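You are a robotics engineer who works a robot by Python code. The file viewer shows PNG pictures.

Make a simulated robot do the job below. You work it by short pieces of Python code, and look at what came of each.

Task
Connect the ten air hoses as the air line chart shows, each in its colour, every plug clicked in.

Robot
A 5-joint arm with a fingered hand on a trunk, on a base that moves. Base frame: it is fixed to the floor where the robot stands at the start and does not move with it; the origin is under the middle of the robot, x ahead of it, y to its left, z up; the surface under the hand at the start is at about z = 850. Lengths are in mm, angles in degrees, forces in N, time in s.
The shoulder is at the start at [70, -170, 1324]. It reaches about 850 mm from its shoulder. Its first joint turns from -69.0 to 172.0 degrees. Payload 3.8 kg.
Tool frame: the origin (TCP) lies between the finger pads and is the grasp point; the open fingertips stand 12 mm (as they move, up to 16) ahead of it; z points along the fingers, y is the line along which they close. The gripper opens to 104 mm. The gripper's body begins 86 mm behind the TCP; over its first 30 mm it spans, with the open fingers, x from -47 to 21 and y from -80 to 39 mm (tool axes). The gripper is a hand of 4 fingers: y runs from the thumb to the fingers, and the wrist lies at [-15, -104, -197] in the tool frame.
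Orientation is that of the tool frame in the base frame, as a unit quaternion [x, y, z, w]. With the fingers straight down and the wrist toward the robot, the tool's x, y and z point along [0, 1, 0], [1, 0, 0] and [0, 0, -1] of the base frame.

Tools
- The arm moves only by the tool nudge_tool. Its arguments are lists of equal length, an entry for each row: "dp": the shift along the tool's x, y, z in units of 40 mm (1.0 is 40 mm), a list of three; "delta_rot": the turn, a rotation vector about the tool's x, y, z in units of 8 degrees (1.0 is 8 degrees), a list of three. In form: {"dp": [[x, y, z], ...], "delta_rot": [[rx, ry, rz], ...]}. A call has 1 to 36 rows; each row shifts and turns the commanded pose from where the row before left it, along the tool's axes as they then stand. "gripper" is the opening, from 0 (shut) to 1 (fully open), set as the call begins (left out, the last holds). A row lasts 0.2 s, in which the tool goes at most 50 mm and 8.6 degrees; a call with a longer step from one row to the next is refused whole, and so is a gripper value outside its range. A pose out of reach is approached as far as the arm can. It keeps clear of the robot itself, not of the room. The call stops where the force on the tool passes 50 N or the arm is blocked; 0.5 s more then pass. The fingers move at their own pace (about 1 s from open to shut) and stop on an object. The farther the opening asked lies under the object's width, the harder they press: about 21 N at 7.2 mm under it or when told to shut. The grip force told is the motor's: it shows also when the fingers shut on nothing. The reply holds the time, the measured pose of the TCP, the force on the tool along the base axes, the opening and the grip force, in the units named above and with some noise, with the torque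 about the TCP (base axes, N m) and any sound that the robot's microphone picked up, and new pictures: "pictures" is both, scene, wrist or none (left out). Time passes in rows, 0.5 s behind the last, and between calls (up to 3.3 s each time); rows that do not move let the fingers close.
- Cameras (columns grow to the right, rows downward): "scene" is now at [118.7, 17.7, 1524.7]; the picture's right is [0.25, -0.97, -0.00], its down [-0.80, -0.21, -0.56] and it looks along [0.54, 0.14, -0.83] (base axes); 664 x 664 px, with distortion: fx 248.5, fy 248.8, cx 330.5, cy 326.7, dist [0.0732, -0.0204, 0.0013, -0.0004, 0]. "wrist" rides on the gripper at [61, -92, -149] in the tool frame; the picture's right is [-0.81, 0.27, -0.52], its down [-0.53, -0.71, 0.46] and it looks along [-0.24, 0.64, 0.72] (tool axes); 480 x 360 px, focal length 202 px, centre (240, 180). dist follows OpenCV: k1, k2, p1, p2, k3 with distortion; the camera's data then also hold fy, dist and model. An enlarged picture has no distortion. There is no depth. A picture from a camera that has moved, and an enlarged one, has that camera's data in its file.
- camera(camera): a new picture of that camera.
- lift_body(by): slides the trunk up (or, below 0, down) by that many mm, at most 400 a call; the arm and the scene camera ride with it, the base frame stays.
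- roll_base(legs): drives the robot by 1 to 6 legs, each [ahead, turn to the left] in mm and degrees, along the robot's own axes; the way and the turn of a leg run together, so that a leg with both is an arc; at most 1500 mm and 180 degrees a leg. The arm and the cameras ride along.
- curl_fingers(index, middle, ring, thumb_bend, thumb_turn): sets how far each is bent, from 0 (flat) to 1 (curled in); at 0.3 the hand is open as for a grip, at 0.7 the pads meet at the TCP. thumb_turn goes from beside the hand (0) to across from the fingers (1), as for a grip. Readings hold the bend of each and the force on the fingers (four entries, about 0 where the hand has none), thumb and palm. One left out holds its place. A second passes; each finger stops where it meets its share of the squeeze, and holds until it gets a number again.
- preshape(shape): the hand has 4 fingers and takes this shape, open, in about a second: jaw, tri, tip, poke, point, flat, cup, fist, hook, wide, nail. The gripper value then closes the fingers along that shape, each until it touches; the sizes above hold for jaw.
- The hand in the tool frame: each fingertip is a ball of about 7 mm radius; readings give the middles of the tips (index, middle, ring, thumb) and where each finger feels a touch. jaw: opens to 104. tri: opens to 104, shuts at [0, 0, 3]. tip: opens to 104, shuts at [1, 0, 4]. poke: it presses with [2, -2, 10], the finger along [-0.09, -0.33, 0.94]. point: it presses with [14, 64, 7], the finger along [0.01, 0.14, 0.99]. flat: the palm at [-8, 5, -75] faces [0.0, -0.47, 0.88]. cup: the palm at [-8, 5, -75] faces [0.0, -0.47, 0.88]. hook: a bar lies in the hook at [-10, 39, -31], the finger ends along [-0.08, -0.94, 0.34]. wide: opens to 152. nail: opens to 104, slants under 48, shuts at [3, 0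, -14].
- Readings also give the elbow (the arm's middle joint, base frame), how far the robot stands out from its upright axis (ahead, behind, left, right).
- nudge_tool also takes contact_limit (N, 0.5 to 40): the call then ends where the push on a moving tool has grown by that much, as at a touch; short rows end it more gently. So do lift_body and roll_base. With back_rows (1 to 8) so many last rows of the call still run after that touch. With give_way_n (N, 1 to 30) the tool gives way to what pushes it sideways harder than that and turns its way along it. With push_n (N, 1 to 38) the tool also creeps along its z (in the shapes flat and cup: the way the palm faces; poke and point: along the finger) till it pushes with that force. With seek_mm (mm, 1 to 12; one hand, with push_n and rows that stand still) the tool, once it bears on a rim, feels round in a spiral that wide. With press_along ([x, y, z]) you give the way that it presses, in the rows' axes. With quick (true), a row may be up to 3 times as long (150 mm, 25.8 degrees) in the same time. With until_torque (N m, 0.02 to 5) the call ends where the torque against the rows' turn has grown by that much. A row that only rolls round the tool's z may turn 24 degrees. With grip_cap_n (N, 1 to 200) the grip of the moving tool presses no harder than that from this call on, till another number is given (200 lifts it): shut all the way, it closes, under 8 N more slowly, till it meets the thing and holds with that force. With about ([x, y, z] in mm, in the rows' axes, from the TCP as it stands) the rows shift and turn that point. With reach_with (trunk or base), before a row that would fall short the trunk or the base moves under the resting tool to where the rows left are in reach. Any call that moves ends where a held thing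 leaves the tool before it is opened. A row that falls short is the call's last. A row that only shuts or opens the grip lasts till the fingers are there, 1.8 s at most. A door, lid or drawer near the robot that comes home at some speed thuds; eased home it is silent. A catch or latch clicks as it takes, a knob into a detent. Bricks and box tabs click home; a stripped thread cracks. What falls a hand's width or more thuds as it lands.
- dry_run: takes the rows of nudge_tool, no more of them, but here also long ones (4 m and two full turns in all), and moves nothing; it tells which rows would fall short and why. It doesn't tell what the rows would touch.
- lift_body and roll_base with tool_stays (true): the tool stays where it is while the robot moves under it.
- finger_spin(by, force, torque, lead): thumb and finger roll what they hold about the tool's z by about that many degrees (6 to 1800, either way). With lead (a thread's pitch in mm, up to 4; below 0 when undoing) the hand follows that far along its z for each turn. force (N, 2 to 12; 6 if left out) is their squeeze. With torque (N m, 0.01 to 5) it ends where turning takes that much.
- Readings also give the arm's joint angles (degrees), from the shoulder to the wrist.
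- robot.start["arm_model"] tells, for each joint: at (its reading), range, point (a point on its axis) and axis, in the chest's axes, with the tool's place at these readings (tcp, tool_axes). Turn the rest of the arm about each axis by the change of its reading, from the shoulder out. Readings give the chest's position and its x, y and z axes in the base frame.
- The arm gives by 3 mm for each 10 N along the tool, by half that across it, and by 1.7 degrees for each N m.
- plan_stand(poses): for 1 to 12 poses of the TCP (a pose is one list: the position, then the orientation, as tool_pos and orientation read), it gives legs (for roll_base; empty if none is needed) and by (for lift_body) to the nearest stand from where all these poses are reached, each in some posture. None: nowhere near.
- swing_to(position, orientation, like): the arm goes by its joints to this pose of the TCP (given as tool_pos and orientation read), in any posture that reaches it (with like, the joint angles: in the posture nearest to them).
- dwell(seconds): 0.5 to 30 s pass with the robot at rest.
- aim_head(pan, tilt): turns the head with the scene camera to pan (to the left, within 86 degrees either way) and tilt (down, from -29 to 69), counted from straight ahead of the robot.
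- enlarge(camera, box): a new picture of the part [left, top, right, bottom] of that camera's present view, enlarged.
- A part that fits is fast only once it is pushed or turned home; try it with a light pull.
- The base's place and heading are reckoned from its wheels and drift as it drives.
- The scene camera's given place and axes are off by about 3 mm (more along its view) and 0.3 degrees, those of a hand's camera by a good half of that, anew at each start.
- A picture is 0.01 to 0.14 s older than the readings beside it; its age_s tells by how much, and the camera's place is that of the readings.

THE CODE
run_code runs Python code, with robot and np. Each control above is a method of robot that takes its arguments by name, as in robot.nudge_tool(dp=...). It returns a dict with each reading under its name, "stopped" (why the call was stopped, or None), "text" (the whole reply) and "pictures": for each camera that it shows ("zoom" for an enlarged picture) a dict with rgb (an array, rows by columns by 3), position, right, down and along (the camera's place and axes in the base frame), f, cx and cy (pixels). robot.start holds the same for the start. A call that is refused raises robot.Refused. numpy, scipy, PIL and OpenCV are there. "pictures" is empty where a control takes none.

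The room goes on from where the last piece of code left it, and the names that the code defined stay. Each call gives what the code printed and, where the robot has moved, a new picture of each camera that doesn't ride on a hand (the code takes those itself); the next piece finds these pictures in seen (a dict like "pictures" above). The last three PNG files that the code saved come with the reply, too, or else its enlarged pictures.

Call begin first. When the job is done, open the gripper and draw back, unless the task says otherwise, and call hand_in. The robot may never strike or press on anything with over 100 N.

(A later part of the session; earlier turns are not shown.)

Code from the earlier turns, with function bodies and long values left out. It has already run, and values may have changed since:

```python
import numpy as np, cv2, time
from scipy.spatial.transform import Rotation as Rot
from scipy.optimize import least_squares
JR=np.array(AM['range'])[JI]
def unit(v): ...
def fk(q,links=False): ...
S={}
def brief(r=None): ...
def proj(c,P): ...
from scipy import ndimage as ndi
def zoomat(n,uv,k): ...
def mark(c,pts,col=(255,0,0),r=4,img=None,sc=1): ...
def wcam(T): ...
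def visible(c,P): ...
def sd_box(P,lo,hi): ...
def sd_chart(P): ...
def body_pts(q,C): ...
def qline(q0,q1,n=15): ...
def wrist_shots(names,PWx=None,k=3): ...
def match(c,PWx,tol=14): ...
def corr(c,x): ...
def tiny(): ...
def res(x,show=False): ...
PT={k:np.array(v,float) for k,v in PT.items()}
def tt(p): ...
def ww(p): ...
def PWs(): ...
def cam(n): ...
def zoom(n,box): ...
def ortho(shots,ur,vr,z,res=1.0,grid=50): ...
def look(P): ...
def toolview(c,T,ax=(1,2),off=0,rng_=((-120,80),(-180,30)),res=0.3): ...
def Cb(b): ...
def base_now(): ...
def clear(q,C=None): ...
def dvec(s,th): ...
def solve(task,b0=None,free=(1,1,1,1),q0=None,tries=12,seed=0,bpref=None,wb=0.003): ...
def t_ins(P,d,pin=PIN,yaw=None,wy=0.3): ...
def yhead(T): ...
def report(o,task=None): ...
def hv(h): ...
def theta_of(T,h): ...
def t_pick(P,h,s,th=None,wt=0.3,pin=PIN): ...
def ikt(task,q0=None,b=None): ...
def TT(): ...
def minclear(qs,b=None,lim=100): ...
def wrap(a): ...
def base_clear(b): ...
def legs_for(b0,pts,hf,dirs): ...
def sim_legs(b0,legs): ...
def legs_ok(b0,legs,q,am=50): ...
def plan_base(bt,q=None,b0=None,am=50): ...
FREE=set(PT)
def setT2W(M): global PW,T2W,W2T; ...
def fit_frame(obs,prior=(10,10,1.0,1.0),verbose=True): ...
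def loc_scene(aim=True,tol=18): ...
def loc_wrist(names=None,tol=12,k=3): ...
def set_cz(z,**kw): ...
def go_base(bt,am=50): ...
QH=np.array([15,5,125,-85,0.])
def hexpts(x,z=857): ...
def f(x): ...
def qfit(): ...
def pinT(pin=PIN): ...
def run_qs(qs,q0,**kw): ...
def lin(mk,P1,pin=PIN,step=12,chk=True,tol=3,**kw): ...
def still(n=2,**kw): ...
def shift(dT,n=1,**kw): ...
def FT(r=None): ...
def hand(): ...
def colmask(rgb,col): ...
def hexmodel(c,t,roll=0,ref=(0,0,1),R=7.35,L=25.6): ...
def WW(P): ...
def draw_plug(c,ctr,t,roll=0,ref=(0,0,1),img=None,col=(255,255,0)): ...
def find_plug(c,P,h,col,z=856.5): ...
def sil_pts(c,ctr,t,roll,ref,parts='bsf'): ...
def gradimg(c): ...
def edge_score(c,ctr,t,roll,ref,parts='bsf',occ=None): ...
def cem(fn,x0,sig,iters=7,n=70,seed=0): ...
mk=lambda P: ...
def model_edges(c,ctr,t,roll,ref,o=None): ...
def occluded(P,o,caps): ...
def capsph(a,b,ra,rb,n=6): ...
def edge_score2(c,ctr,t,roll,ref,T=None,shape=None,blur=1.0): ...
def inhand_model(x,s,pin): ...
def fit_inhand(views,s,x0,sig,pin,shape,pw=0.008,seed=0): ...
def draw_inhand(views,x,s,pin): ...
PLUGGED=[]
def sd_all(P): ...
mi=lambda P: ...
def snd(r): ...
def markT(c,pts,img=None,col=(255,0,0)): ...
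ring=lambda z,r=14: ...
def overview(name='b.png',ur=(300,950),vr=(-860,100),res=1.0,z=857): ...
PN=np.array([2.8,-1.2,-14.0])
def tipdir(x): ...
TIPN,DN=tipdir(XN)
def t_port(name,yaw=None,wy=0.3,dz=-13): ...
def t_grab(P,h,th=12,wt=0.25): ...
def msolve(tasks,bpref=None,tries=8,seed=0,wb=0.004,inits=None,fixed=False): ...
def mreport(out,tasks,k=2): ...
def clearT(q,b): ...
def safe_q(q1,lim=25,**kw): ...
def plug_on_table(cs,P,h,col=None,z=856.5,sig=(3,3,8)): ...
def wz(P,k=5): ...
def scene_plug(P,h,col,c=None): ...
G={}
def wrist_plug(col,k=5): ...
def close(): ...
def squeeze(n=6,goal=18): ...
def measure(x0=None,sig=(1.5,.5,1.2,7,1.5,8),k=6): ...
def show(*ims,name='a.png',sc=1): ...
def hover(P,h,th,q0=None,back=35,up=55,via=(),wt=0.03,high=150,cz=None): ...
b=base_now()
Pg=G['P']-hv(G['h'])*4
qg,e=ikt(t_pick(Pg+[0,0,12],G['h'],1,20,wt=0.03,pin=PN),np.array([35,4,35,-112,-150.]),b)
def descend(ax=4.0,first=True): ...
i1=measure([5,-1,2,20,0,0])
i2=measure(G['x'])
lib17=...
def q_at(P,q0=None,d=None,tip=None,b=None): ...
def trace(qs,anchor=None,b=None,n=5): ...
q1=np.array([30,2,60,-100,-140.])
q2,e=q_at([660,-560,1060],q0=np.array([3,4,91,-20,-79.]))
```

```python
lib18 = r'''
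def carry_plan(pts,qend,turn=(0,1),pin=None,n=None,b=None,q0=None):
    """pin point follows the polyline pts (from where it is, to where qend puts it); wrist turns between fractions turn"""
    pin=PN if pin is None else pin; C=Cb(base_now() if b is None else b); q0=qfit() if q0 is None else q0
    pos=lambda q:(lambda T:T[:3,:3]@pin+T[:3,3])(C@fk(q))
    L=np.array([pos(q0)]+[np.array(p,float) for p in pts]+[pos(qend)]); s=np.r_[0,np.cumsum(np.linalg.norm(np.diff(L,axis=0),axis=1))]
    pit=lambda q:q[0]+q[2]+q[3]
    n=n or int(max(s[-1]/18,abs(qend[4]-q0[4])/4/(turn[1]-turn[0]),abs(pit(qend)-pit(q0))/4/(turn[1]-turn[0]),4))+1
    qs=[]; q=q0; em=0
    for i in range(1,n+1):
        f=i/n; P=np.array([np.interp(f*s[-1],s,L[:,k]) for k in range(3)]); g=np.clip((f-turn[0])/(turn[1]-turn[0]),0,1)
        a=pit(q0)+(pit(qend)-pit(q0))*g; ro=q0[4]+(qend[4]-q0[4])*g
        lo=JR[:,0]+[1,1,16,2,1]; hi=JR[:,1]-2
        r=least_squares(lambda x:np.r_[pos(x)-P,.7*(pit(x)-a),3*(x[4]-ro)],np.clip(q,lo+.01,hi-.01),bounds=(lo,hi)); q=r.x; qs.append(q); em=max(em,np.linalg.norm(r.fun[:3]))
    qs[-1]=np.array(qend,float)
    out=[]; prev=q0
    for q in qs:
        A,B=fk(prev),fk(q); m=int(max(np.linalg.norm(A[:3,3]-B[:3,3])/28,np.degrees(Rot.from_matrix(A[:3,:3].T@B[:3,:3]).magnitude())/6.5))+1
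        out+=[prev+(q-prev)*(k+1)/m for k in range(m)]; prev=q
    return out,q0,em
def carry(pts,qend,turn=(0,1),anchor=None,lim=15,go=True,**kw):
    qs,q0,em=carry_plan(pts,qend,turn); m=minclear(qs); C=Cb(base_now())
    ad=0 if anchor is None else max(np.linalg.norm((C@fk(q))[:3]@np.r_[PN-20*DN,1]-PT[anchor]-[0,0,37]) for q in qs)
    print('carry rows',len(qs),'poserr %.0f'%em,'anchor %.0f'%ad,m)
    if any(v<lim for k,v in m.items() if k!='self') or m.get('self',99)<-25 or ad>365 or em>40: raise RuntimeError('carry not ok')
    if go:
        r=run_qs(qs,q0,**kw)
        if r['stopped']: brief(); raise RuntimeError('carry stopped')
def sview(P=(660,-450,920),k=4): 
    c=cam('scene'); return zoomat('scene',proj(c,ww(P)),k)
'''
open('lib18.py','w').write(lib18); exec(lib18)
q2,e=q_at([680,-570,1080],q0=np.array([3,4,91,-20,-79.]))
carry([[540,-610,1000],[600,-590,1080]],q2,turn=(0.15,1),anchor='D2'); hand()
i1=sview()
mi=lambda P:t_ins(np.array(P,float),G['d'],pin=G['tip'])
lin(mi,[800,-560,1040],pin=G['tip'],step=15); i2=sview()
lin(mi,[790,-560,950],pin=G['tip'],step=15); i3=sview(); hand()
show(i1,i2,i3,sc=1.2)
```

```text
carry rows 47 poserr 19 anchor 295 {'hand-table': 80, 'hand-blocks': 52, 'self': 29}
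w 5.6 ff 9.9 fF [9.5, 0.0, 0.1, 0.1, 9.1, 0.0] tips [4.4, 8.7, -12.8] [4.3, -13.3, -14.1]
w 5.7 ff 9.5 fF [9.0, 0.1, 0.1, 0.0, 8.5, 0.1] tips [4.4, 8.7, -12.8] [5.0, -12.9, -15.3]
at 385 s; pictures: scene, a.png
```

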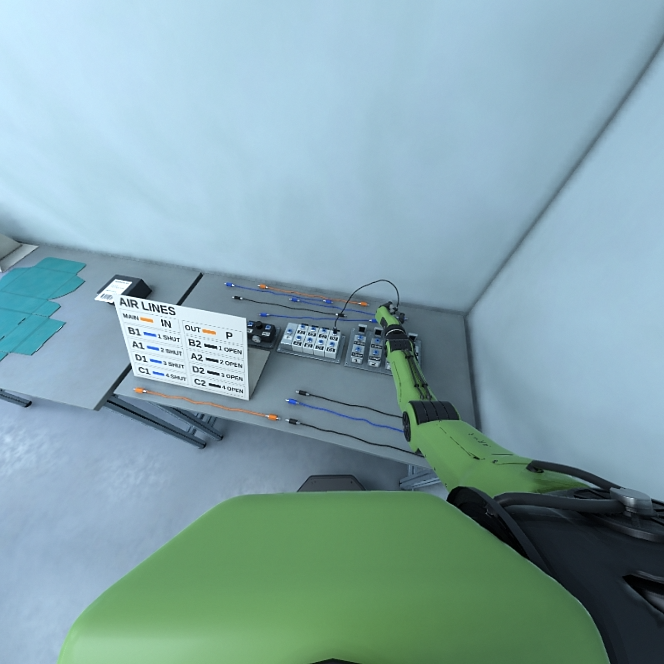

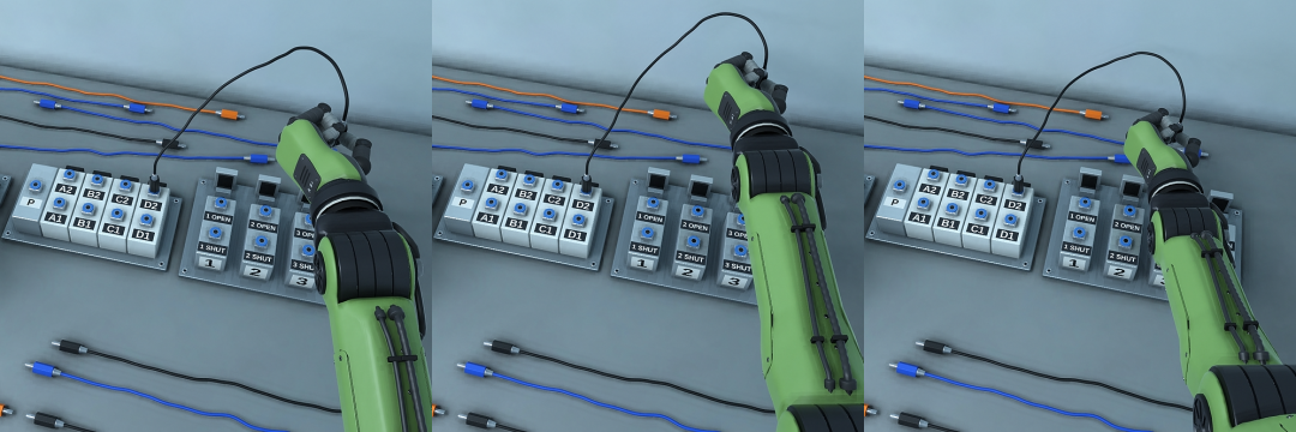

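```python
lib19 = r'''
def snd(r): return [l for l in r['text'].split('\n') if l.startswith('heard')]
def mi(P): return t_ins(np.array(P,float),G['d'],pin=G['tip'])
def tipT(): return pinT(G['tip'])
def ring_side(z,name):
    """sideways offset (table mm vector) of the ring seen at a grazing angle from where it is predicted"""
    a=cv2.GaussianBlur(z['rgb'].astype(np.float32),(0,0),1.0); R,Gc,B=a[...,0],a[...,1],a[...,2]
    m=((B-R)/(B+R+20)>0.25)&((Gc-R)>0.2*(B-R))
    o=tt(z['position']); P=PT[name]; w=unit(P-o); s=unit(np.cross(w,[0,0,1]))
    A=np.arange(-16,16,.1); Z=np.arange(-5,4,.1); AA,ZZ=np.meshgrid(A,Z)
    uv=proj(z,WW((P+AA[...,None]*s+ZZ[...,None]*np.array([0,0,1.])).reshape(-1,3))).reshape(AA.shape+(2,)).astype(np.float32)
    M=cv2.remap(m.astype(np.uint8),uv[...,0]-.5,uv[...,1]-.5,cv2.INTER_NEAREST)
    lab,n=ndi.label(ndi.binary_opening(M,iterations=2))
    if n==0: return None
    k=np.argmax(ndi.sum(M,lab,range(1,n+1)))+1; yy,xx=np.nonzero(lab==k); W=(xx.max()-xx.min())*.1
    if not 15.5<W<19.5: print('ring width',W); return None
    return s*(A[xx.max()]+A[xx.min()])/2,W
def align(name,loc=True):
    G['port']=name
    lin(mi,PT[name]+[0,0,45],pin=G['tip'],step=12); still(2); measure(G['x'],sig=(1.2,.5,1.0,5,1.5,8))
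    if loc:
        near=[k for k in FREE if np.linalg.norm(PT[k]-PT[name])<100]
        loc_wrist(near,k=4,tol=8)
    lin(mi,PT[name]+[0,0,7],pin=G['tip'],step=8); still(2)
    z=wz(tipT()+[0,0,7],6); v=(z,TT()); x,s=fit_inhand([v],1,G['x'],(1.0,.5,1.0,4,1.5,8),PN,'nail'); G['x']=x; G['tip'],G['d']=tipdir(x)
    rs=ring_side(z,name); G['aim']=PT[name]+(rs[0] if rs else 0)
    print('inhand',x,'%.2f'%s,'ring',rs,'tip-aim',tipT()-G['aim'],'yh %.0f'%yhead(TT()),'clear',minclear([q_at(PT[name]-[0,0,13])[0]],lim=40))
    return mark(z,proj(z,ww(G['aim'])),img=draw_inhand([v],x,1,PN)[0])
def enter():
    name=G['port']; e=G['aim']-tipT(); 
    lin(mi,G['aim']+[0,0,-7],pin=G['tip'],step=1.2,contact_limit=2.5,chk=False) if np.hypot(*e[:2])<0.4 else (lin(mi,G['aim']+[0,0,3],pin=G['tip'],step=2,chk=False),lin(mi,tipT()+[0,0,-10],pin=G['tip'],step=1.2,contact_limit=2.5,chk=False))
    dz=tipT()[2]-911; print('touch at',tipT()-PT[name],FT())
    if dz>-3.8:
        dn=TT()[:3,:3].T@[0,0,-1.]; r=still(3,push_n=3,press_along=dn.tolist(),seek_mm=3)
        print('seek',r['stopped'],tipT()-PT[name],FT())
    return wz(tipT()+[0,0,14],5)
def push(fmax=24,nmax=22):
    name=G['port']; log=[]; ok=False; F=FT()
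    for i in range(nmax):
        lat=np.clip(0.25*F[:2]*(np.abs(F[:2])>1.2),-.7,.7)
        r=shift([lat[0],lat[1],-(2.2 if F[2]<9 else 1.5)]); s=snd(r); r=still(2); s+=snd(r); F=FT()
        log.append('%.1f:%.0f(%.0f,%.0f)'%(tipT()[2]-911,F[2],F[0],F[1]))
        if s: print(s); ok=any('snap' in t or 'click' in t for t in s); break
        if F[2]>fmax or tipT()[2]-911<-22 or r['stopped']: break
    print(' '.join(log),'grip',r['width'],r['finger_force'],r.get('touch')); return ok
def pull_release(op=0.22):
    name=G['port']; F=FT(); z0=None
    for i in range(12):
        r=shift([0,0,max(1.2,min(4,F[2]*0.4))]); r=still(2); F=FT()
        if z0 is None and F[2]<1: z0=tipT()[2]
        if F[2]<-3.5: break
    print('pull',F,'rose %.1f'%(tipT()[2]-(z0 or 0)),snd(r)); im=wz(tipT()+[0,0,20],5)
    if F[2]>-3.5: raise RuntimeError('does not hold')
    shift([0,0,F[2]*0.4]); still(4,gripper=op)
    PLUGGED.append(name); FREE.discard(name)
    hd=unit(np.cross([0,0,-1],TT()[:3,1]))
    r=lin(mi,tipT()-hd*25+[0,0,8],pin=G['tip'],step=5,chk=False,contact_limit=6)
    if r['stopped']: brief(); raise RuntimeError('caught')
    r=lin(mi,tipT()-hd*35+[0,0,45],pin=G['tip'],step=8,chk=False); print('away',FT())
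    return im
'''
open('lib19.py','w').write(lib19); exec(lib19)
lin(mi,[740,-570,975],pin=G['tip'])
show(align('3O'),sc=1.5)
```

```text
inhand [ 2.32 -1.92  6.33 11.24  2.46 -0.05] score 0.44 tip [29.31 -1.91 -2.28]
frame: n 4 shift [ 0.36 -1.33 -0.08  0.03] rms 0.04
ring width 15.5
inhand [ 3.57 -0.64  4.7   7.97  1.68 -0.19] 0.47 ring None tip-aim [-2.07  0.35  6.25] yh 65 clear {'hand-table': 24, 'hand-blocks': 4, 'self': 37}
at 391 s; pictures: scene, a.png
```

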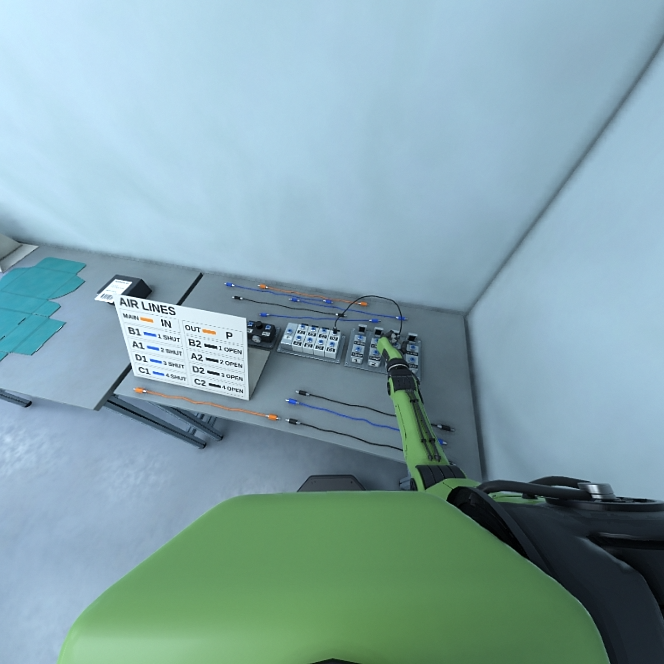

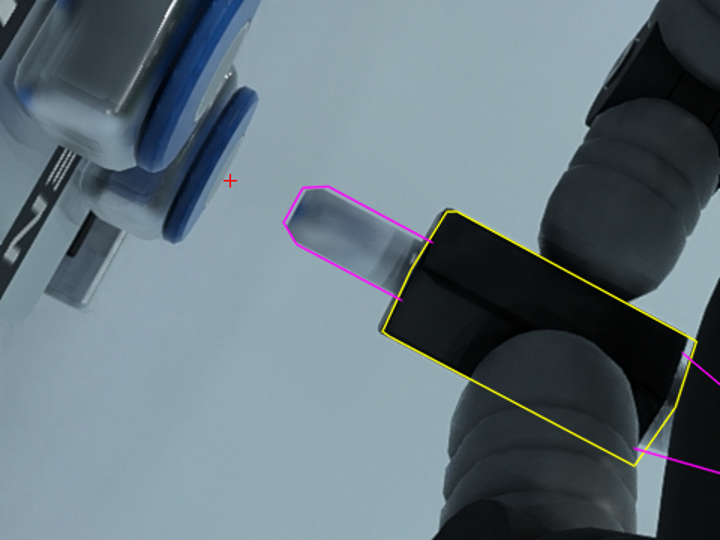

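```python
src=open('lib19.py').read().replace("Z=np.arange(-5,4,.1)","Z=np.arange(-8,3,.1)").replace("G['x'],(1.0,.5,1.0,4,1.5,8)","np.r_[G['x'][0],-1.2,5.0,10.5,1,0],(1.0,.4,0.5,2,1.5,5)")
open('lib19.py','w').write(src); exec(src)
z=wz(tipT()+[0,0,7],6); v=(z,TT()); x,s=fit_inhand([v],1,np.r_[G['x'][0],-1.2,5.0,10.5,1,0],(1.0,.4,0.5,2,1.5,5),PN,'nail'); G['x']=x; G['tip'],G['d']=tipdir(x)
rs=ring_side(z,'3O'); print(x,s,G['tip'],rs); G['aim']=PT['3O']+(rs[0] if rs else 0)
i1=enter(); show(i1)
```

```text
ring width 15.5
[ 3.89 -0.66  4.64  9.78  2.35 -0.44] 0.5073548968401312 [31.45 -0.63 -4.35] None
touch at [ 0.32  0.5  -3.39] [-0.18  0.08  0.1 ]
seek stopped in row 3: it sank and bears again, or is held from two sides; the commanded pose is now the measured one [ -1.37   1.42 -10.29] [-0.05 -0.38  2.1 ]
at 400 s; pictures: scene, a.png
```

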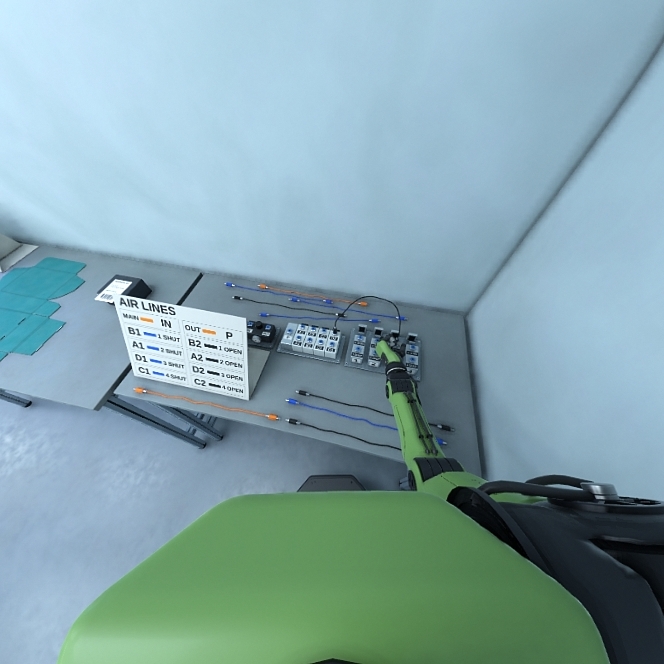

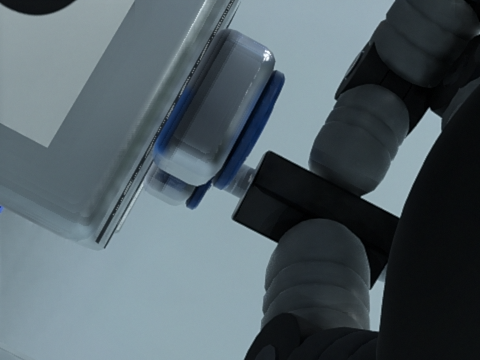

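```python
ok=push()
if ok:
    i1=pull_release(); show(i1,wz(PT['3O'],3))
else: show(wz(tipT()+[0,0,14],5))
```

```text
['heard: snap']
-12.2:4(1,-0) -12.3:6(-1,-1) -12.3:8(-1,-1) -13.1:11(-1,-1) -18.0:8(-0,-1) grip 5.7 20.5 [[1.3, 3.5, -8.8], None, None, [2.8, -8.5, -9.0]]
pull [ 0.21  0.51 -3.58] rose 0.7 []
away [ 1.01  0.53 -0.8 ]
at 416 s; pictures: scene, a.png
```

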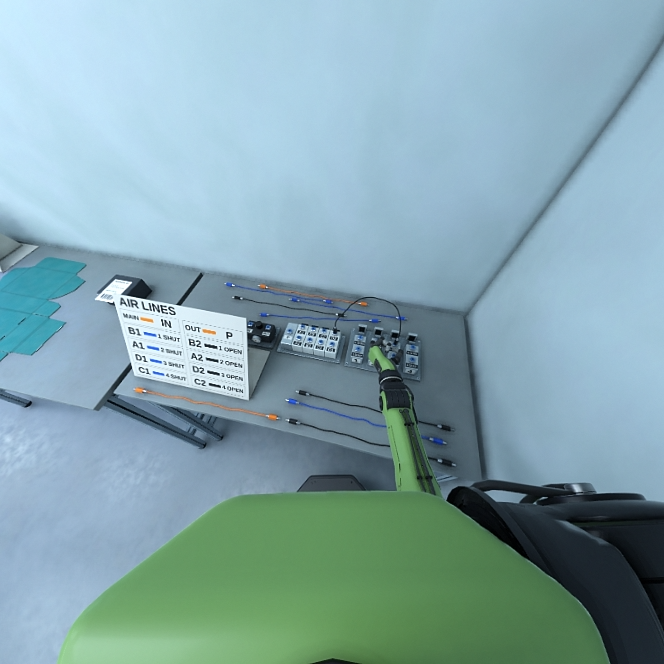

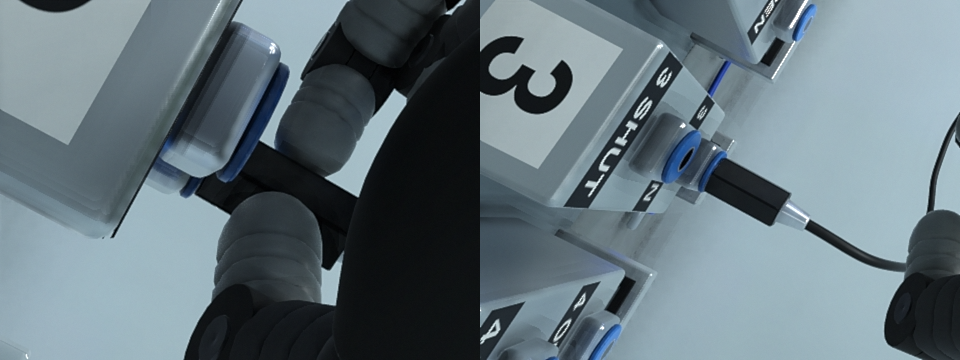

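```python
lib20 = r'''
QLO=np.array([-55,-16,28,-108,-163]); QHI=np.array([150,100,134,108,70])
def go_home():
    p=pinT(PN)
    if p[2]<1020: shift([0,0,1020-p[2]],n=int((1020-p[2])/25)+1) if False else None
    set_cz(1478); safe_q(QH,lim=15)
def stand(tasks,bpref,tries=4,go=True):
    o=msolve(tasks,bpref=bpref,tries=tries); mreport(o,tasks,1)
    if o[0][0]>6: raise RuntimeError('poor stand')
    if go:
        go_base(o[0][1]); loc_scene()
        o=msolve(tasks,fixed=True,tries=2); mreport(o,tasks,1)
    G['plan']=o[0][2]; return o[0]
def descend(ax=4.5,first=True):
    P,h=G['P'],G['h']; Pg=P-hv(h)*ax; G['Pg']=Pg
    mk=lambda p:t_pick(p,h,1,G['th'],wt=0.03,pin=PN); G['mk']=mk
    if first: lin(mk,Pg+[0,0,28],pin=PN,tol=4)
    lin(mk,Pg+[0,0,9],pin=PN,step=6,tol=4,contact_limit=5)
    if S['r']['stopped']: brief(); raise RuntimeError('early touch')
    print('above',pinT(PN)-Pg,'theta %.1f'%np.degrees(np.arctan2(TT()[:3,2]@hv(h),-TT()[2,2])),'y',TT()[:3,1],'want',hv(h-90))
    lin(mk,Pg+[0,0,-4],pin=PN,step=1.2,contact_limit=2.5,chk=False,tol=4)
    dn=TT()[:3,:3].T@[0,0,-1.]; r=still(4,push_n=3.5,press_along=dn.tolist())
    print('down',pinT(PN)-Pg,FT(),r['finger forces'],r.get('touch'))
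    if pinT(PN)[2]-Pg[2]>3.2: raise RuntimeError('fingers stand too high')
def grab():
    close()
    for i in range(2): r=still(5,gripper=0.0,grip_cap_n=200)
    hand()
    if not 4<r['width']<11 or r['finger forces'][0]<2: raise RuntimeError('bad grip')
    return measure([4.5,-1.2,4.5,12,1,0])
'''
open('lib20.py','w').write(lib20); exec(lib20)
lin(mi,tipT()+[-40,0,60],pin=G['tip'],step=15); go_home()
stand([t_grab([458,-294],90,14),t_port('C2',60,0.2)],[20,-200,10,1400])
Pp,h,i1=scene_plug([458,-294],90,'black')
(czp,qp),(czi,qi)=G['plan']
hover(Pp,h,14,q0=qp,cz=czp); i2=wrist_plug('black'); show(i1,i2)
```

```text
cost 1.1 b [ 169.  -15.    9. 1353.] q [-55.  55. 117. -20.  70.] yh -0 err 0.1 {'hand-table': 0} {'legs': 60}
cost 1.1 b [ 169.  -15.    9. 1480.] q [ -9.  21.  62.  28. -62.] yh 62 err 0.3 {'hand-blocks': 9} {'legs': 60}

legs [[0.0, -3.0], [-63.0, 0.0], [0.0, 60.0], [514.0, 0.0], [0.0, -62.0]]
base [ 173.75   -0.56    8.34 1476.73]
frame: n 18 shift [ 2.76  2.84 -0.05 -0.4 ] rms 0.06
cost 10.3 b [ 168.   -7.    9. 1354.] q [-55.  56. 116. -20.  70.] yh -0 err 0.3 {'hand-table': 0} {'legs': 54}
cost 10.3 b [ 168.   -7.    9. 1480.] q [ -8.  21.  61.  28. -62.] yh 61 err 0.2 {'hand-blocks': 9} {'legs': 54}

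scene plug [ 448.67 -293.07  856.5 ] 94.8 0.27
high q [-55.5   63.35 127.11 -48.03  61.26] err 7.3
Traceback (most recent call last):
  File "code71", line 38, in <module>
    hover(Pp,h,14,q0=qp,cz=czp); i2=wrist_plug('black'); show(i1,i2)
    ~~~~~^^^^^^^^^^^^^^^^^^^^^^
RuntimeError: trunk would go too low
at 437 s; pictures: scene, 491_zoom.png, 492_zoom.png, 494_zoom.png
```

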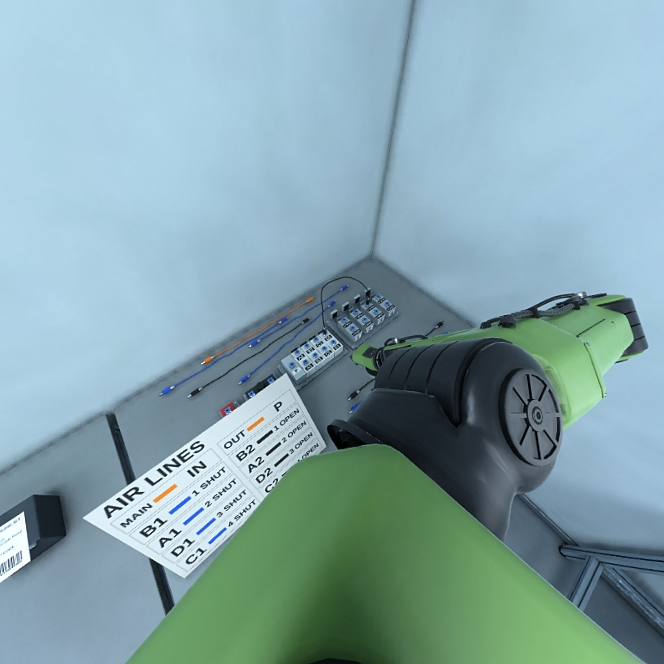

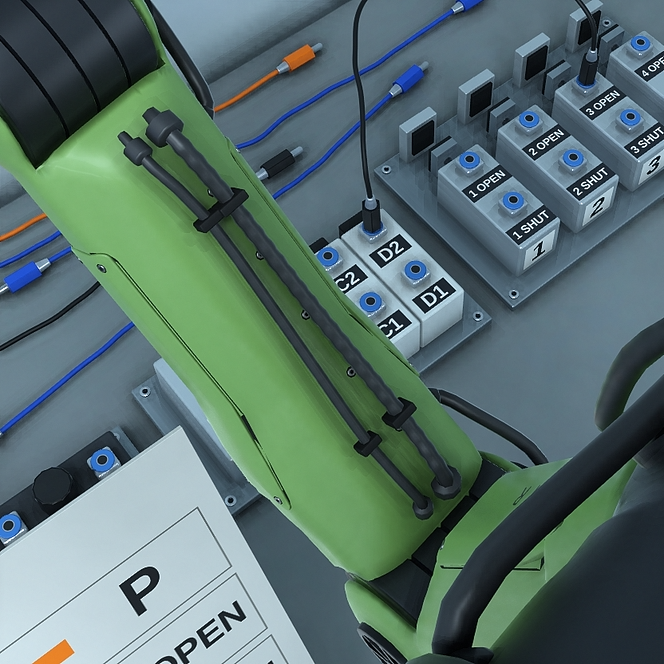

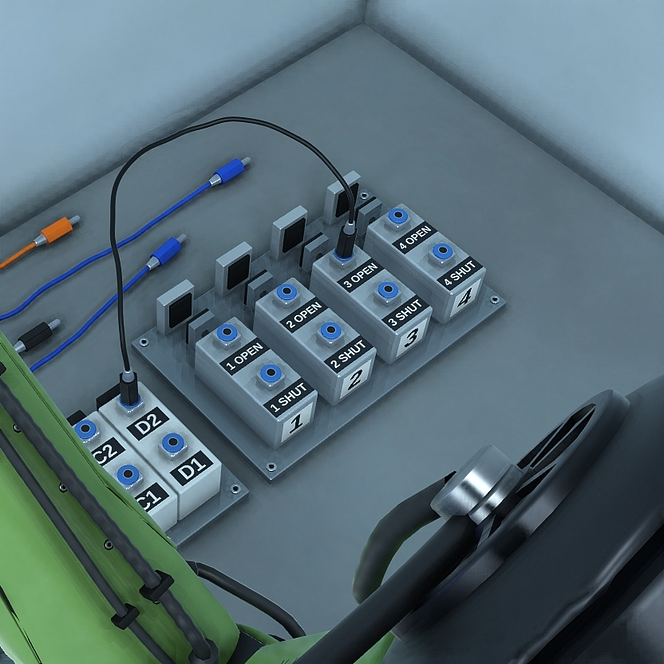

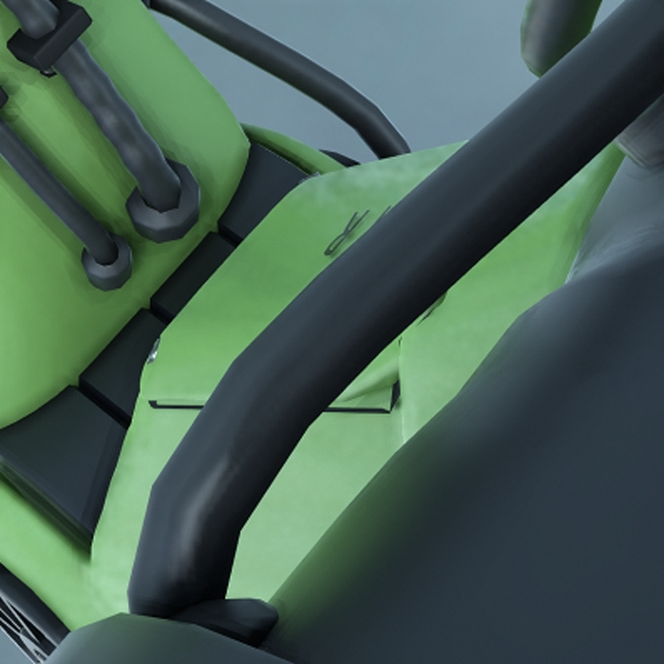

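```python
QLO=np.array([-30,-16,28,-108,-163]); QHI=np.array([150,40,130,108,70])
for tasks in ([t_grab([458,-294],90,14)],[t_port('C2',60,0.2)],[t_grab([458,-294],90,14),t_port('C2',65,0.1)]):
    o=msolve(tasks,bpref=[20,-200,10,1400],tries=4); mreport(o,tasks,2)
```

```text
cost 0.1 b [  12. -289.   14. 1433.] q [-10.  -3.  94. -44.  17.] yh -0 err 0.0 {'hand-table': 0, 'self': 10} {}

cost 0.1 b [  15. -286.   20. 1394.] q [-15.   2. 106. -52.  26.] yh -0 err 0.0 {'hand-table': 0, 'self': 10} {}

cost 0.0 b [  29. -194.    8. 1323.] q [  8.   2.  85. -12. -82.] yh 60 err 0.0 {'hand-blocks': 9} {}

cost 0.1 b [ -62. -134.   17. 1413.] q [ 26.  15.  36.  18. -69.] yh 60 err 0.0 {'hand-blocks': 9} {}

cost 0.1 b [  -7. -280.   12. 1281.] q [ -6.  -5. 120. -76.  15.] yh -0 err 0.0 {'hand-table': 0, 'self': 10} {}
cost 0.1 b [  -7. -280.   12. 1443.] q [ 24.  -1.  37.  21. -85.] yh 66 err 0.1 {'hand-blocks': 9, 'self': 10} {}

cost 0.1 b [   5. -286.   13. 1397.] q [-10.  -4. 101. -52.  15.] yh -0 err 0.1 {'hand-table': 0, 'self': 10} {}
cost 0.1 b [   5. -286.   13. 1377.] q [ 14.  -2.  67.   0. -85.] yh 66 err 0.1 {'hand-blocks': 9, 'self': 10} {}
at 437 s; pictures: none, as the robot has not moved
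```

```python
lib21 = r'''
QLO=np.array([-30,-16,28,-108,-163]); QHI=np.array([150,40,130,108,70])
def hover(P,h,th,q0=None,back=35,up=55,via=(),wt=0.03,high=150,cz=None):
    G.update(P=np.array([P[0],P[1],856.5],float),h=h,th=th)
    mk=lambda p:t_pick(p,h,1,th,wt=wt,pin=PN)
    Ph=np.array([P[0],P[1],858.])-hv(h)*back
    for v in via: safe_q(v)
    b=base_now(); b2=b.copy(); b2[3]=b[3] if cz is None else cz; dz=b[3]-b2[3]
    q,e=ikt(mk(Ph+[0,0,max(up,high-dz)]),q0,b2); print('high q',q,'err %.1f'%e)
    if e>25: raise RuntimeError('high point out of reach')
    safe_q(q,lim=20,gripper=0.25)
    if cz is not None:
        m=minclear([q],b2)
        if any(v<15 for k,v in m.items() if k!='self'): raise RuntimeError('trunk not clear %s'%m)
        set_cz(cz)
    q,e=ikt(mk(Ph+[0,0,up])); print('hover q',q,'err %.1f'%e)
    if e>15: raise RuntimeError('hover out of reach')
    safe_q(q,lim=12); still(2,gripper=0.25)
def scene_plug(P,h,col,c=None):
    c=c or cam('scene'); P=np.array([P[0],P[1],856.5]); z=zoomat('scene',proj(c,ww(P)),12)
    Pp,h2,s=plug_on_table([z],P,h,col); print('scene plug',Pp,round(h2,1),round(s,2))
    if s<0.42: Pp,h2=P,h; print('  not trusted')
    return Pp,h2,draw_plug(z,Pp,hv(h2))
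def wrist_plug(col,k=5):
    z=wz(G['P'],k); Pp,h,s=plug_on_table([z],G['P'],G['h'],col); print('wrist plug',Pp,round(h,1),round(s,2),'moved',Pp-G['P'])
    im=draw_plug(z,Pp,hv(h))
    if s<0.42: show(im); raise RuntimeError('plug not found')
    G.update(P=Pp,h=h); return im
'''
open('lib21.py','w').write(lib21); exec(lib21)
print(minclear(qline(S['q'],[-20,40,130,-60,30])),minclear(qline(np.array([-20,40,130,-60,30.]),QH)))
safe_q([-20,40,130,-60,30]); safe_q(QH)
stand([t_grab([458,-294],90,14),t_port('C2',65,0.1)],[5,-286,13,1400],tries=2)
Pp,h,i1=scene_plug([458,-294],90,'black')
(czp,qp),(czi,qi)=G['plan']
hover(Pp,h,14,q0=qp,cz=czp); i2=wrist_plug('black'); show(i1,i2)
```

```text
{'hand-chart': 95} {'arm-chart': 100, 'hand-chart': 87, 'self': 40}
cost 0.1 b [  -2. -284.   13. 1342.] q [ -9.  -5. 110. -63.  15.] yh -0 err 0.0 {'hand-table': 0, 'self': 10} {}
cost 0.1 b [  -2. -284.   13. 1374.] q [ 15.  -2.  66.   0. -85.] yh 66 err 0.1 {'hand-blocks': 9, 'self': 10} {}

legs [[0.0, 50.0], [-325.0, 0.0], [0.0, -46.0]]
base [  -2.79 -285.89   12.29 1477.78]
frame: n 16 shift [-2.58 -3.34  0.   -0.24] rms 0.04
cost 0.1 b [  -1. -286.   13. 1383.] q [ -9.  -5. 102. -55.  15.] yh -0 err 0.1 {'hand-table': 0, 'self': 10} {}
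cost 0.1 b [  -1. -286.   13. 1454.] q [ 25.  -2.  32.  24. -85.] yh 66 err 0.1 {'hand-blocks': 9, 'self': 10} {}

scene plug [ 459.34 -293.86  856.5 ] 88.0 0.53
high q [ -9.43  -0.26 114.66 -66.71  18.39] err 0.1
hover q [ -9.58  -0.34 114.98 -66.87  18.36] err 0.1
wrist plug [ 459.72 -293.52  856.5 ] 89.0 0.62 moved [0.39 0.34 0.  ]
at 456 s; pictures: scene, a.png
```

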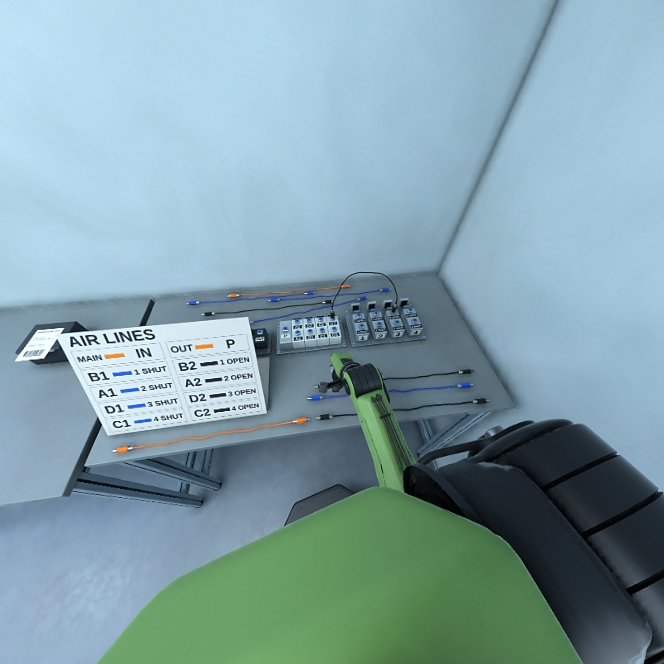

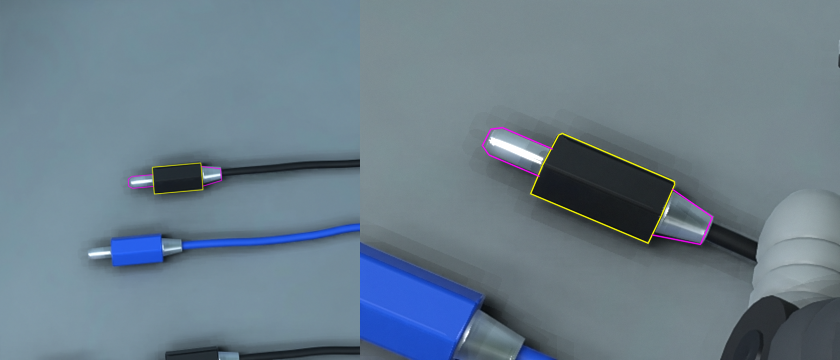

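```python
descend(ax=5); i1=wz(G['P'],3); i2=grab(); show(i1,i2)
```

```text
above [-1.63  0.17  8.24] theta 13.8 y [ 1.   -0.01 -0.  ] want [ 1.   -0.02  0.  ]
down [-0.25 -0.92  0.84] [-0.52  0.28  2.65] [0.1, 0.0, 0.0, 0.0, 2.5, 0.0] [None, None, None, [-2.2, -24.2, -7.7]]
w 9.1 ff 5.6 fF [8.1, 0.1, 0.1, 0.0, 8.7, 0.0] tips [3.5, 11.0, -13.8] [2.9, -14.5, -15.5]
w 8.9 ff 6.0 fF [7.1, 0.0, 0.0, 0.0, 6.4, 0.0] tips [3.4, 9.8, -14.0] [2.9, -14.5, -15.5]
w 6.0 ff 21.1 fF [18.4, 0.1, 0.0, 0.0, 16.2, 0.0] tips [4.2, 9.1, -13.1] [2.2, -12.9, -16.6]
inhand [ 4.86 -0.05  1.09 19.68  0.17 -2.29] score 0.47 tip [31.49 -1.16 -2.58]
at 468 s; pictures: scene, a.png
```

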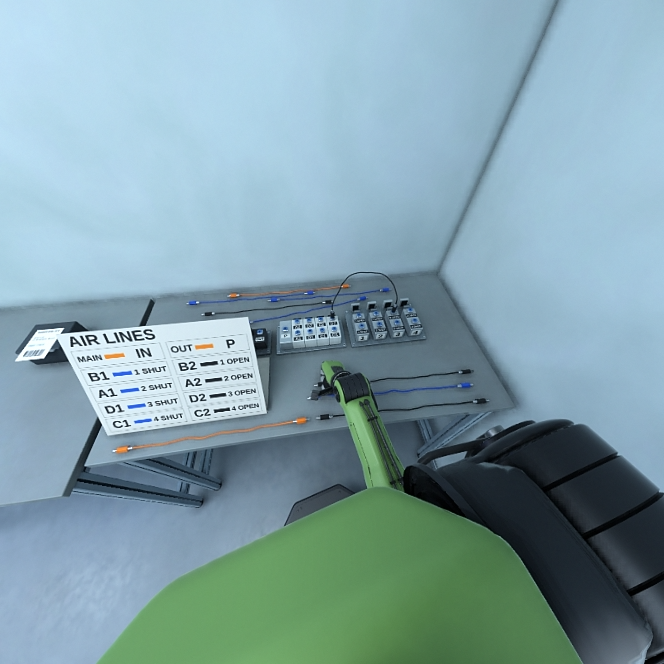

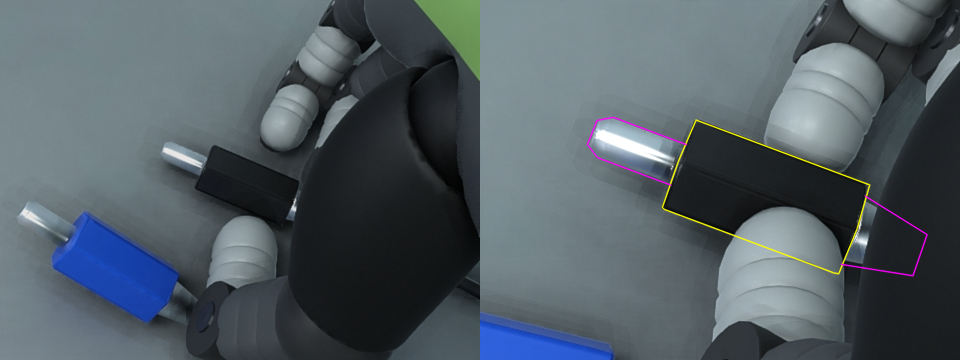

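```python
src=open('lib19.py').read().replace("15.5<W<19.5","14.6<W<17.5").replace("np.r_[G['x'][0],-1.2,5.0,10.5,1,0],(1.0,.4,0.5,2,1.5,5)","np.r_[G['x'][0],-0.5,G['x'][2:4],0.7,G['x'][5]],(1.0,.35,1.5,4,1.0,8)").replace("measure(G['x'],sig=(1.2,.5,1.0,5,1.5,8))","measure(np.r_[G['x'][0],-0.5,G['x'][2:4],0.7,G['x'][5]],sig=(1.2,.35,2.0,6,1.0,10))")
open('lib19.py','w').write(src); exec(src)
print(G['c0'],G['d0'])
q2,e=q_at(PT['C2']+[-50,20,70],q0=np.array([10,-2,80,-10,-85.])); print(q2,e)
carry([pinT(PN)+[5,0,70],[540,-290,1000]],q2,turn=(0.25,1)); hand()
i1=align('C2'); show(i1,sview((600,-480,900),3.5),sc=1.3)
```

```text
[  9.33  -1.21 -12.64] [ 0.97 -0.    0.24]
[  7.9   -6.24  95.94 -29.69 -84.41] 2.26609229614403e-07
carry rows 34 poserr 0 anchor 0 {'hand-table': 19, 'hand-blocks': 85, 'self': -1}
w 5.8 ff 9.3 fF [9.5, 0.1, 0.1, 0.0, 9.2, 0.1] tips [4.2, 9.1, -13.1] [2.7, -13.4, -14.6]
inhand [ 4.   -0.75  4.33 12.12  1.85  0.63] score 0.53 tip [31.21 -0.98 -3.47]
frame: n 8 shift [-1.38 -0.38 -0.12  0.03] rms 0.02
inhand [ 3.57 -0.3   3.34 10.7   1.47 -0.06] 0.55 ring (array([-0.05,  0.35, -0.  ]), np.float64(15.3)) tip-aim [-0.93 -0.71  7.52] yh 66 clear {'hand-table': 31, 'hand-blocks': 7, 'self': 9}
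at 480 s; pictures: scene, a.png
```

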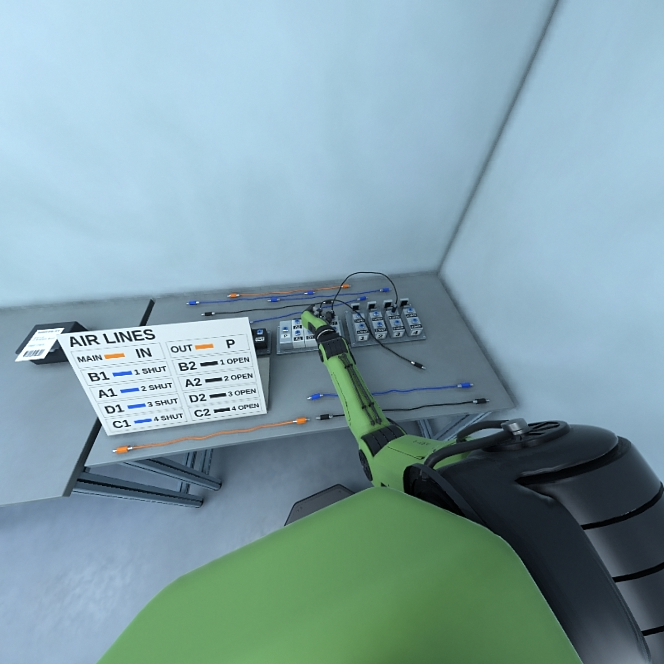

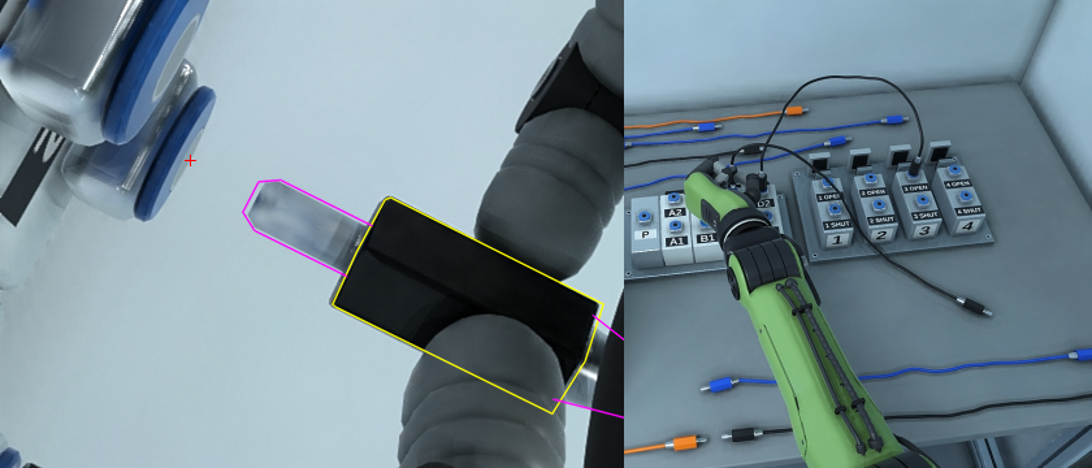

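```python
def finish():
    i1=enter()
    if tipT()[2]-911>-5.5: show(i1); raise RuntimeError('not in the hole')
    if not push(): show(i1,wz(tipT()+[0,0,14],5)); raise RuntimeError('no click')
    i2=pull_release(); return i2,wz(PT[G['port']]+[0,0,15],3)
show(*finish())
lin(mi,tipT()+[-50,0,50],pin=G['tip'],step=15)
sh=overview(ur=(330,950),vr=(-860,-150))
```

```text
touch at [-0.95  1.   -2.85] [ 0.45 -0.96  0.6 ]
seek stopped in row 3: it sank and bears again, or is held from two sides; the commanded pose is now the measured one [ 0.39  0.63 -8.67] [-0.11 -0.02  2.13]
['heard: snap']
-8.6:4(-1,-0) -9.7:7(-1,-1) -10.2:8(-1,-1) -10.6:10(-1,-1) -9.3:12(-1,-2) -16.2:9(-1,-1) grip 5.8 21.3 [[2.6, 4.2, -9.4], None, None, [3.5, -8.9, -10.3]]
pull [-0.87  0.62 -5.54] rose 1.4 []
away [0.42 0.47 0.5 ]
at 509 s; pictures: scene, a.png, b.png
```

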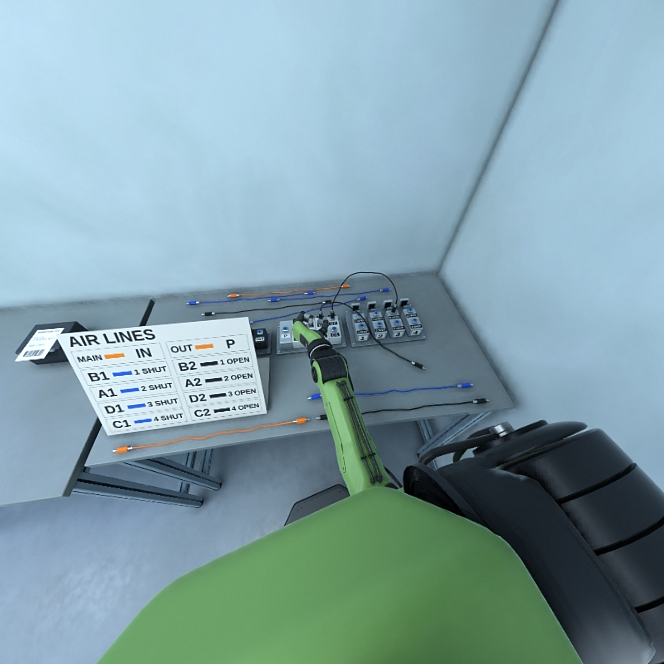

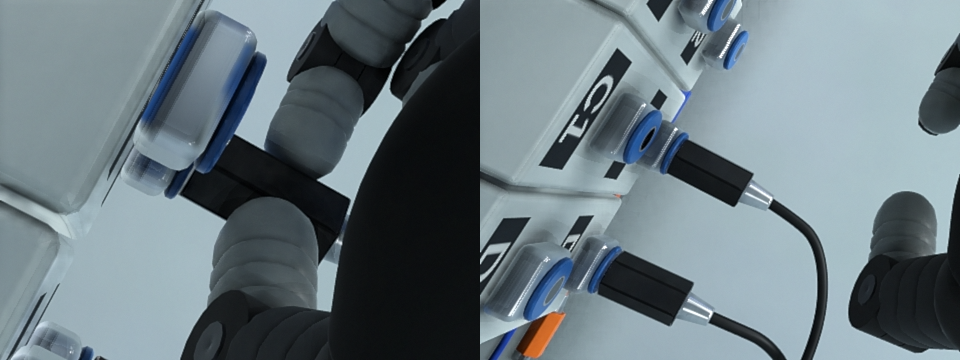

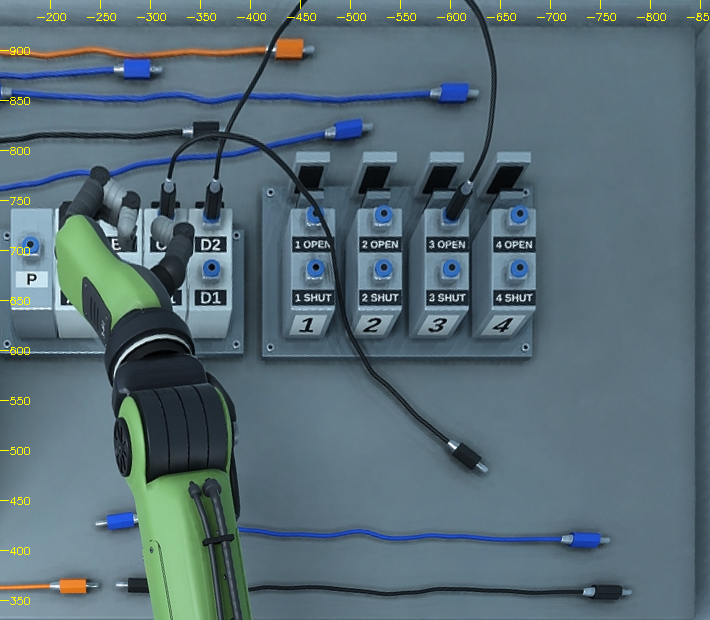

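```python
Pp,h,i1=scene_plug([495,-616],-130,'black')
QHI=np.array([150,70,130,108,70])
tg=t_grab(Pp,h,22); tp=t_port('4O',88,0.1)
for tasks in ([tg],[tp],[tg,tp]):
    o=msolve(tasks,bpref=[80,-350,0,1440],tries=5); mreport(o,tasks,2)
tiny()
```

```text
scene plug [ 494.64 -616.25  856.5 ] -127.6 0.59
cost 0.0 b [ 118. -362.  -11. 1415.] q [  38.   -2.   28. -108. -144.] yh 142 err 0.0 {'hand-table': 0, 'arm-blocks': 48} {}

cost 0.2 b [ 208. -371.  -11. 1475.] q [  20.   -1.   46. -108. -145.] yh 142 err 0.0 {'hand-table': 0, 'arm-blocks': 48, 'self': 10} {}

cost 0.1 b [  88. -376.   24. 1377.] q [-20.  46.  71.  34. -40.] yh 88 err 0.0 {'hand-blocks': 9, 'arm-wall': 59} {}

cost 0.3 b [ 165. -347.   15. 1353.] q [-27.  48.  86.  29. -41.] yh 86 err 0.2 {'hand-blocks': 8, 'arm-wall': 50} {}

cost 81.4 b [ 133. -451.   -4. 1439.] q [  31.   -6.   33. -108. -133.] yh 143 err 1.4 {'hand-table': 0, 'arm-blocks': 37, 'self': 9} {}
cost 81.4 b [ 133. -451.   -4. 1480.] q [  5.  -5.  55.  21. -88.] yh 50 err 3.8 {'hand-blocks': -3, 'self': 6} {}
at 509 s; pictures: t.png
```

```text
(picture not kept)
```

```python
go_home()
go_base([140,-365,-11]); loc_scene()
o=msolve([tg],fixed=True,tries=2); mreport(o,[tg],1); czp,qp=o[0][2][0]
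hover(Pp,h,22,q0=qp,via=[[30,0,85,-90,-140]],cz=min(czp+35,1478),high=130,wt=0.05); i2=wrist_plug('black'); show(i1,i2)
print(czp,qp,base_now())
```

```text
legs [[0.0, -4.0], [-103.0, 0.0], [0.0, -24.0], [249.0, 0.0], [0.0, 4.0]]
base [ 141.83 -368.4   -11.54 1476.5 ]
frame: n 17 shift [ 1.52 -2.56 -0.03 -0.21] rms 0.03
cost 0.2 b [ 137. -368.  -11. 1438.] q [  35.   -2.   28. -105. -144.] yh 142 err 0.2 {'hand-table': 0, 'arm-blocks': 50} {}

high q [  53.92   -6.12    2.   -109.43 -131.77] err 8.0
hover q [  49.14   -5.42    2.    -93.87 -140.49] err 0.4
wrist plug [ 492.88 -617.14  856.5 ] -128.2 0.55 moved [-1.76 -0.89  0.  ]
1437.898780647723 [  35.11   -2.33   27.99 -104.97 -144.43] [ 137.59 -368.43  -11.33 1474.23]
at 532 s; pictures: scene, a.png
```

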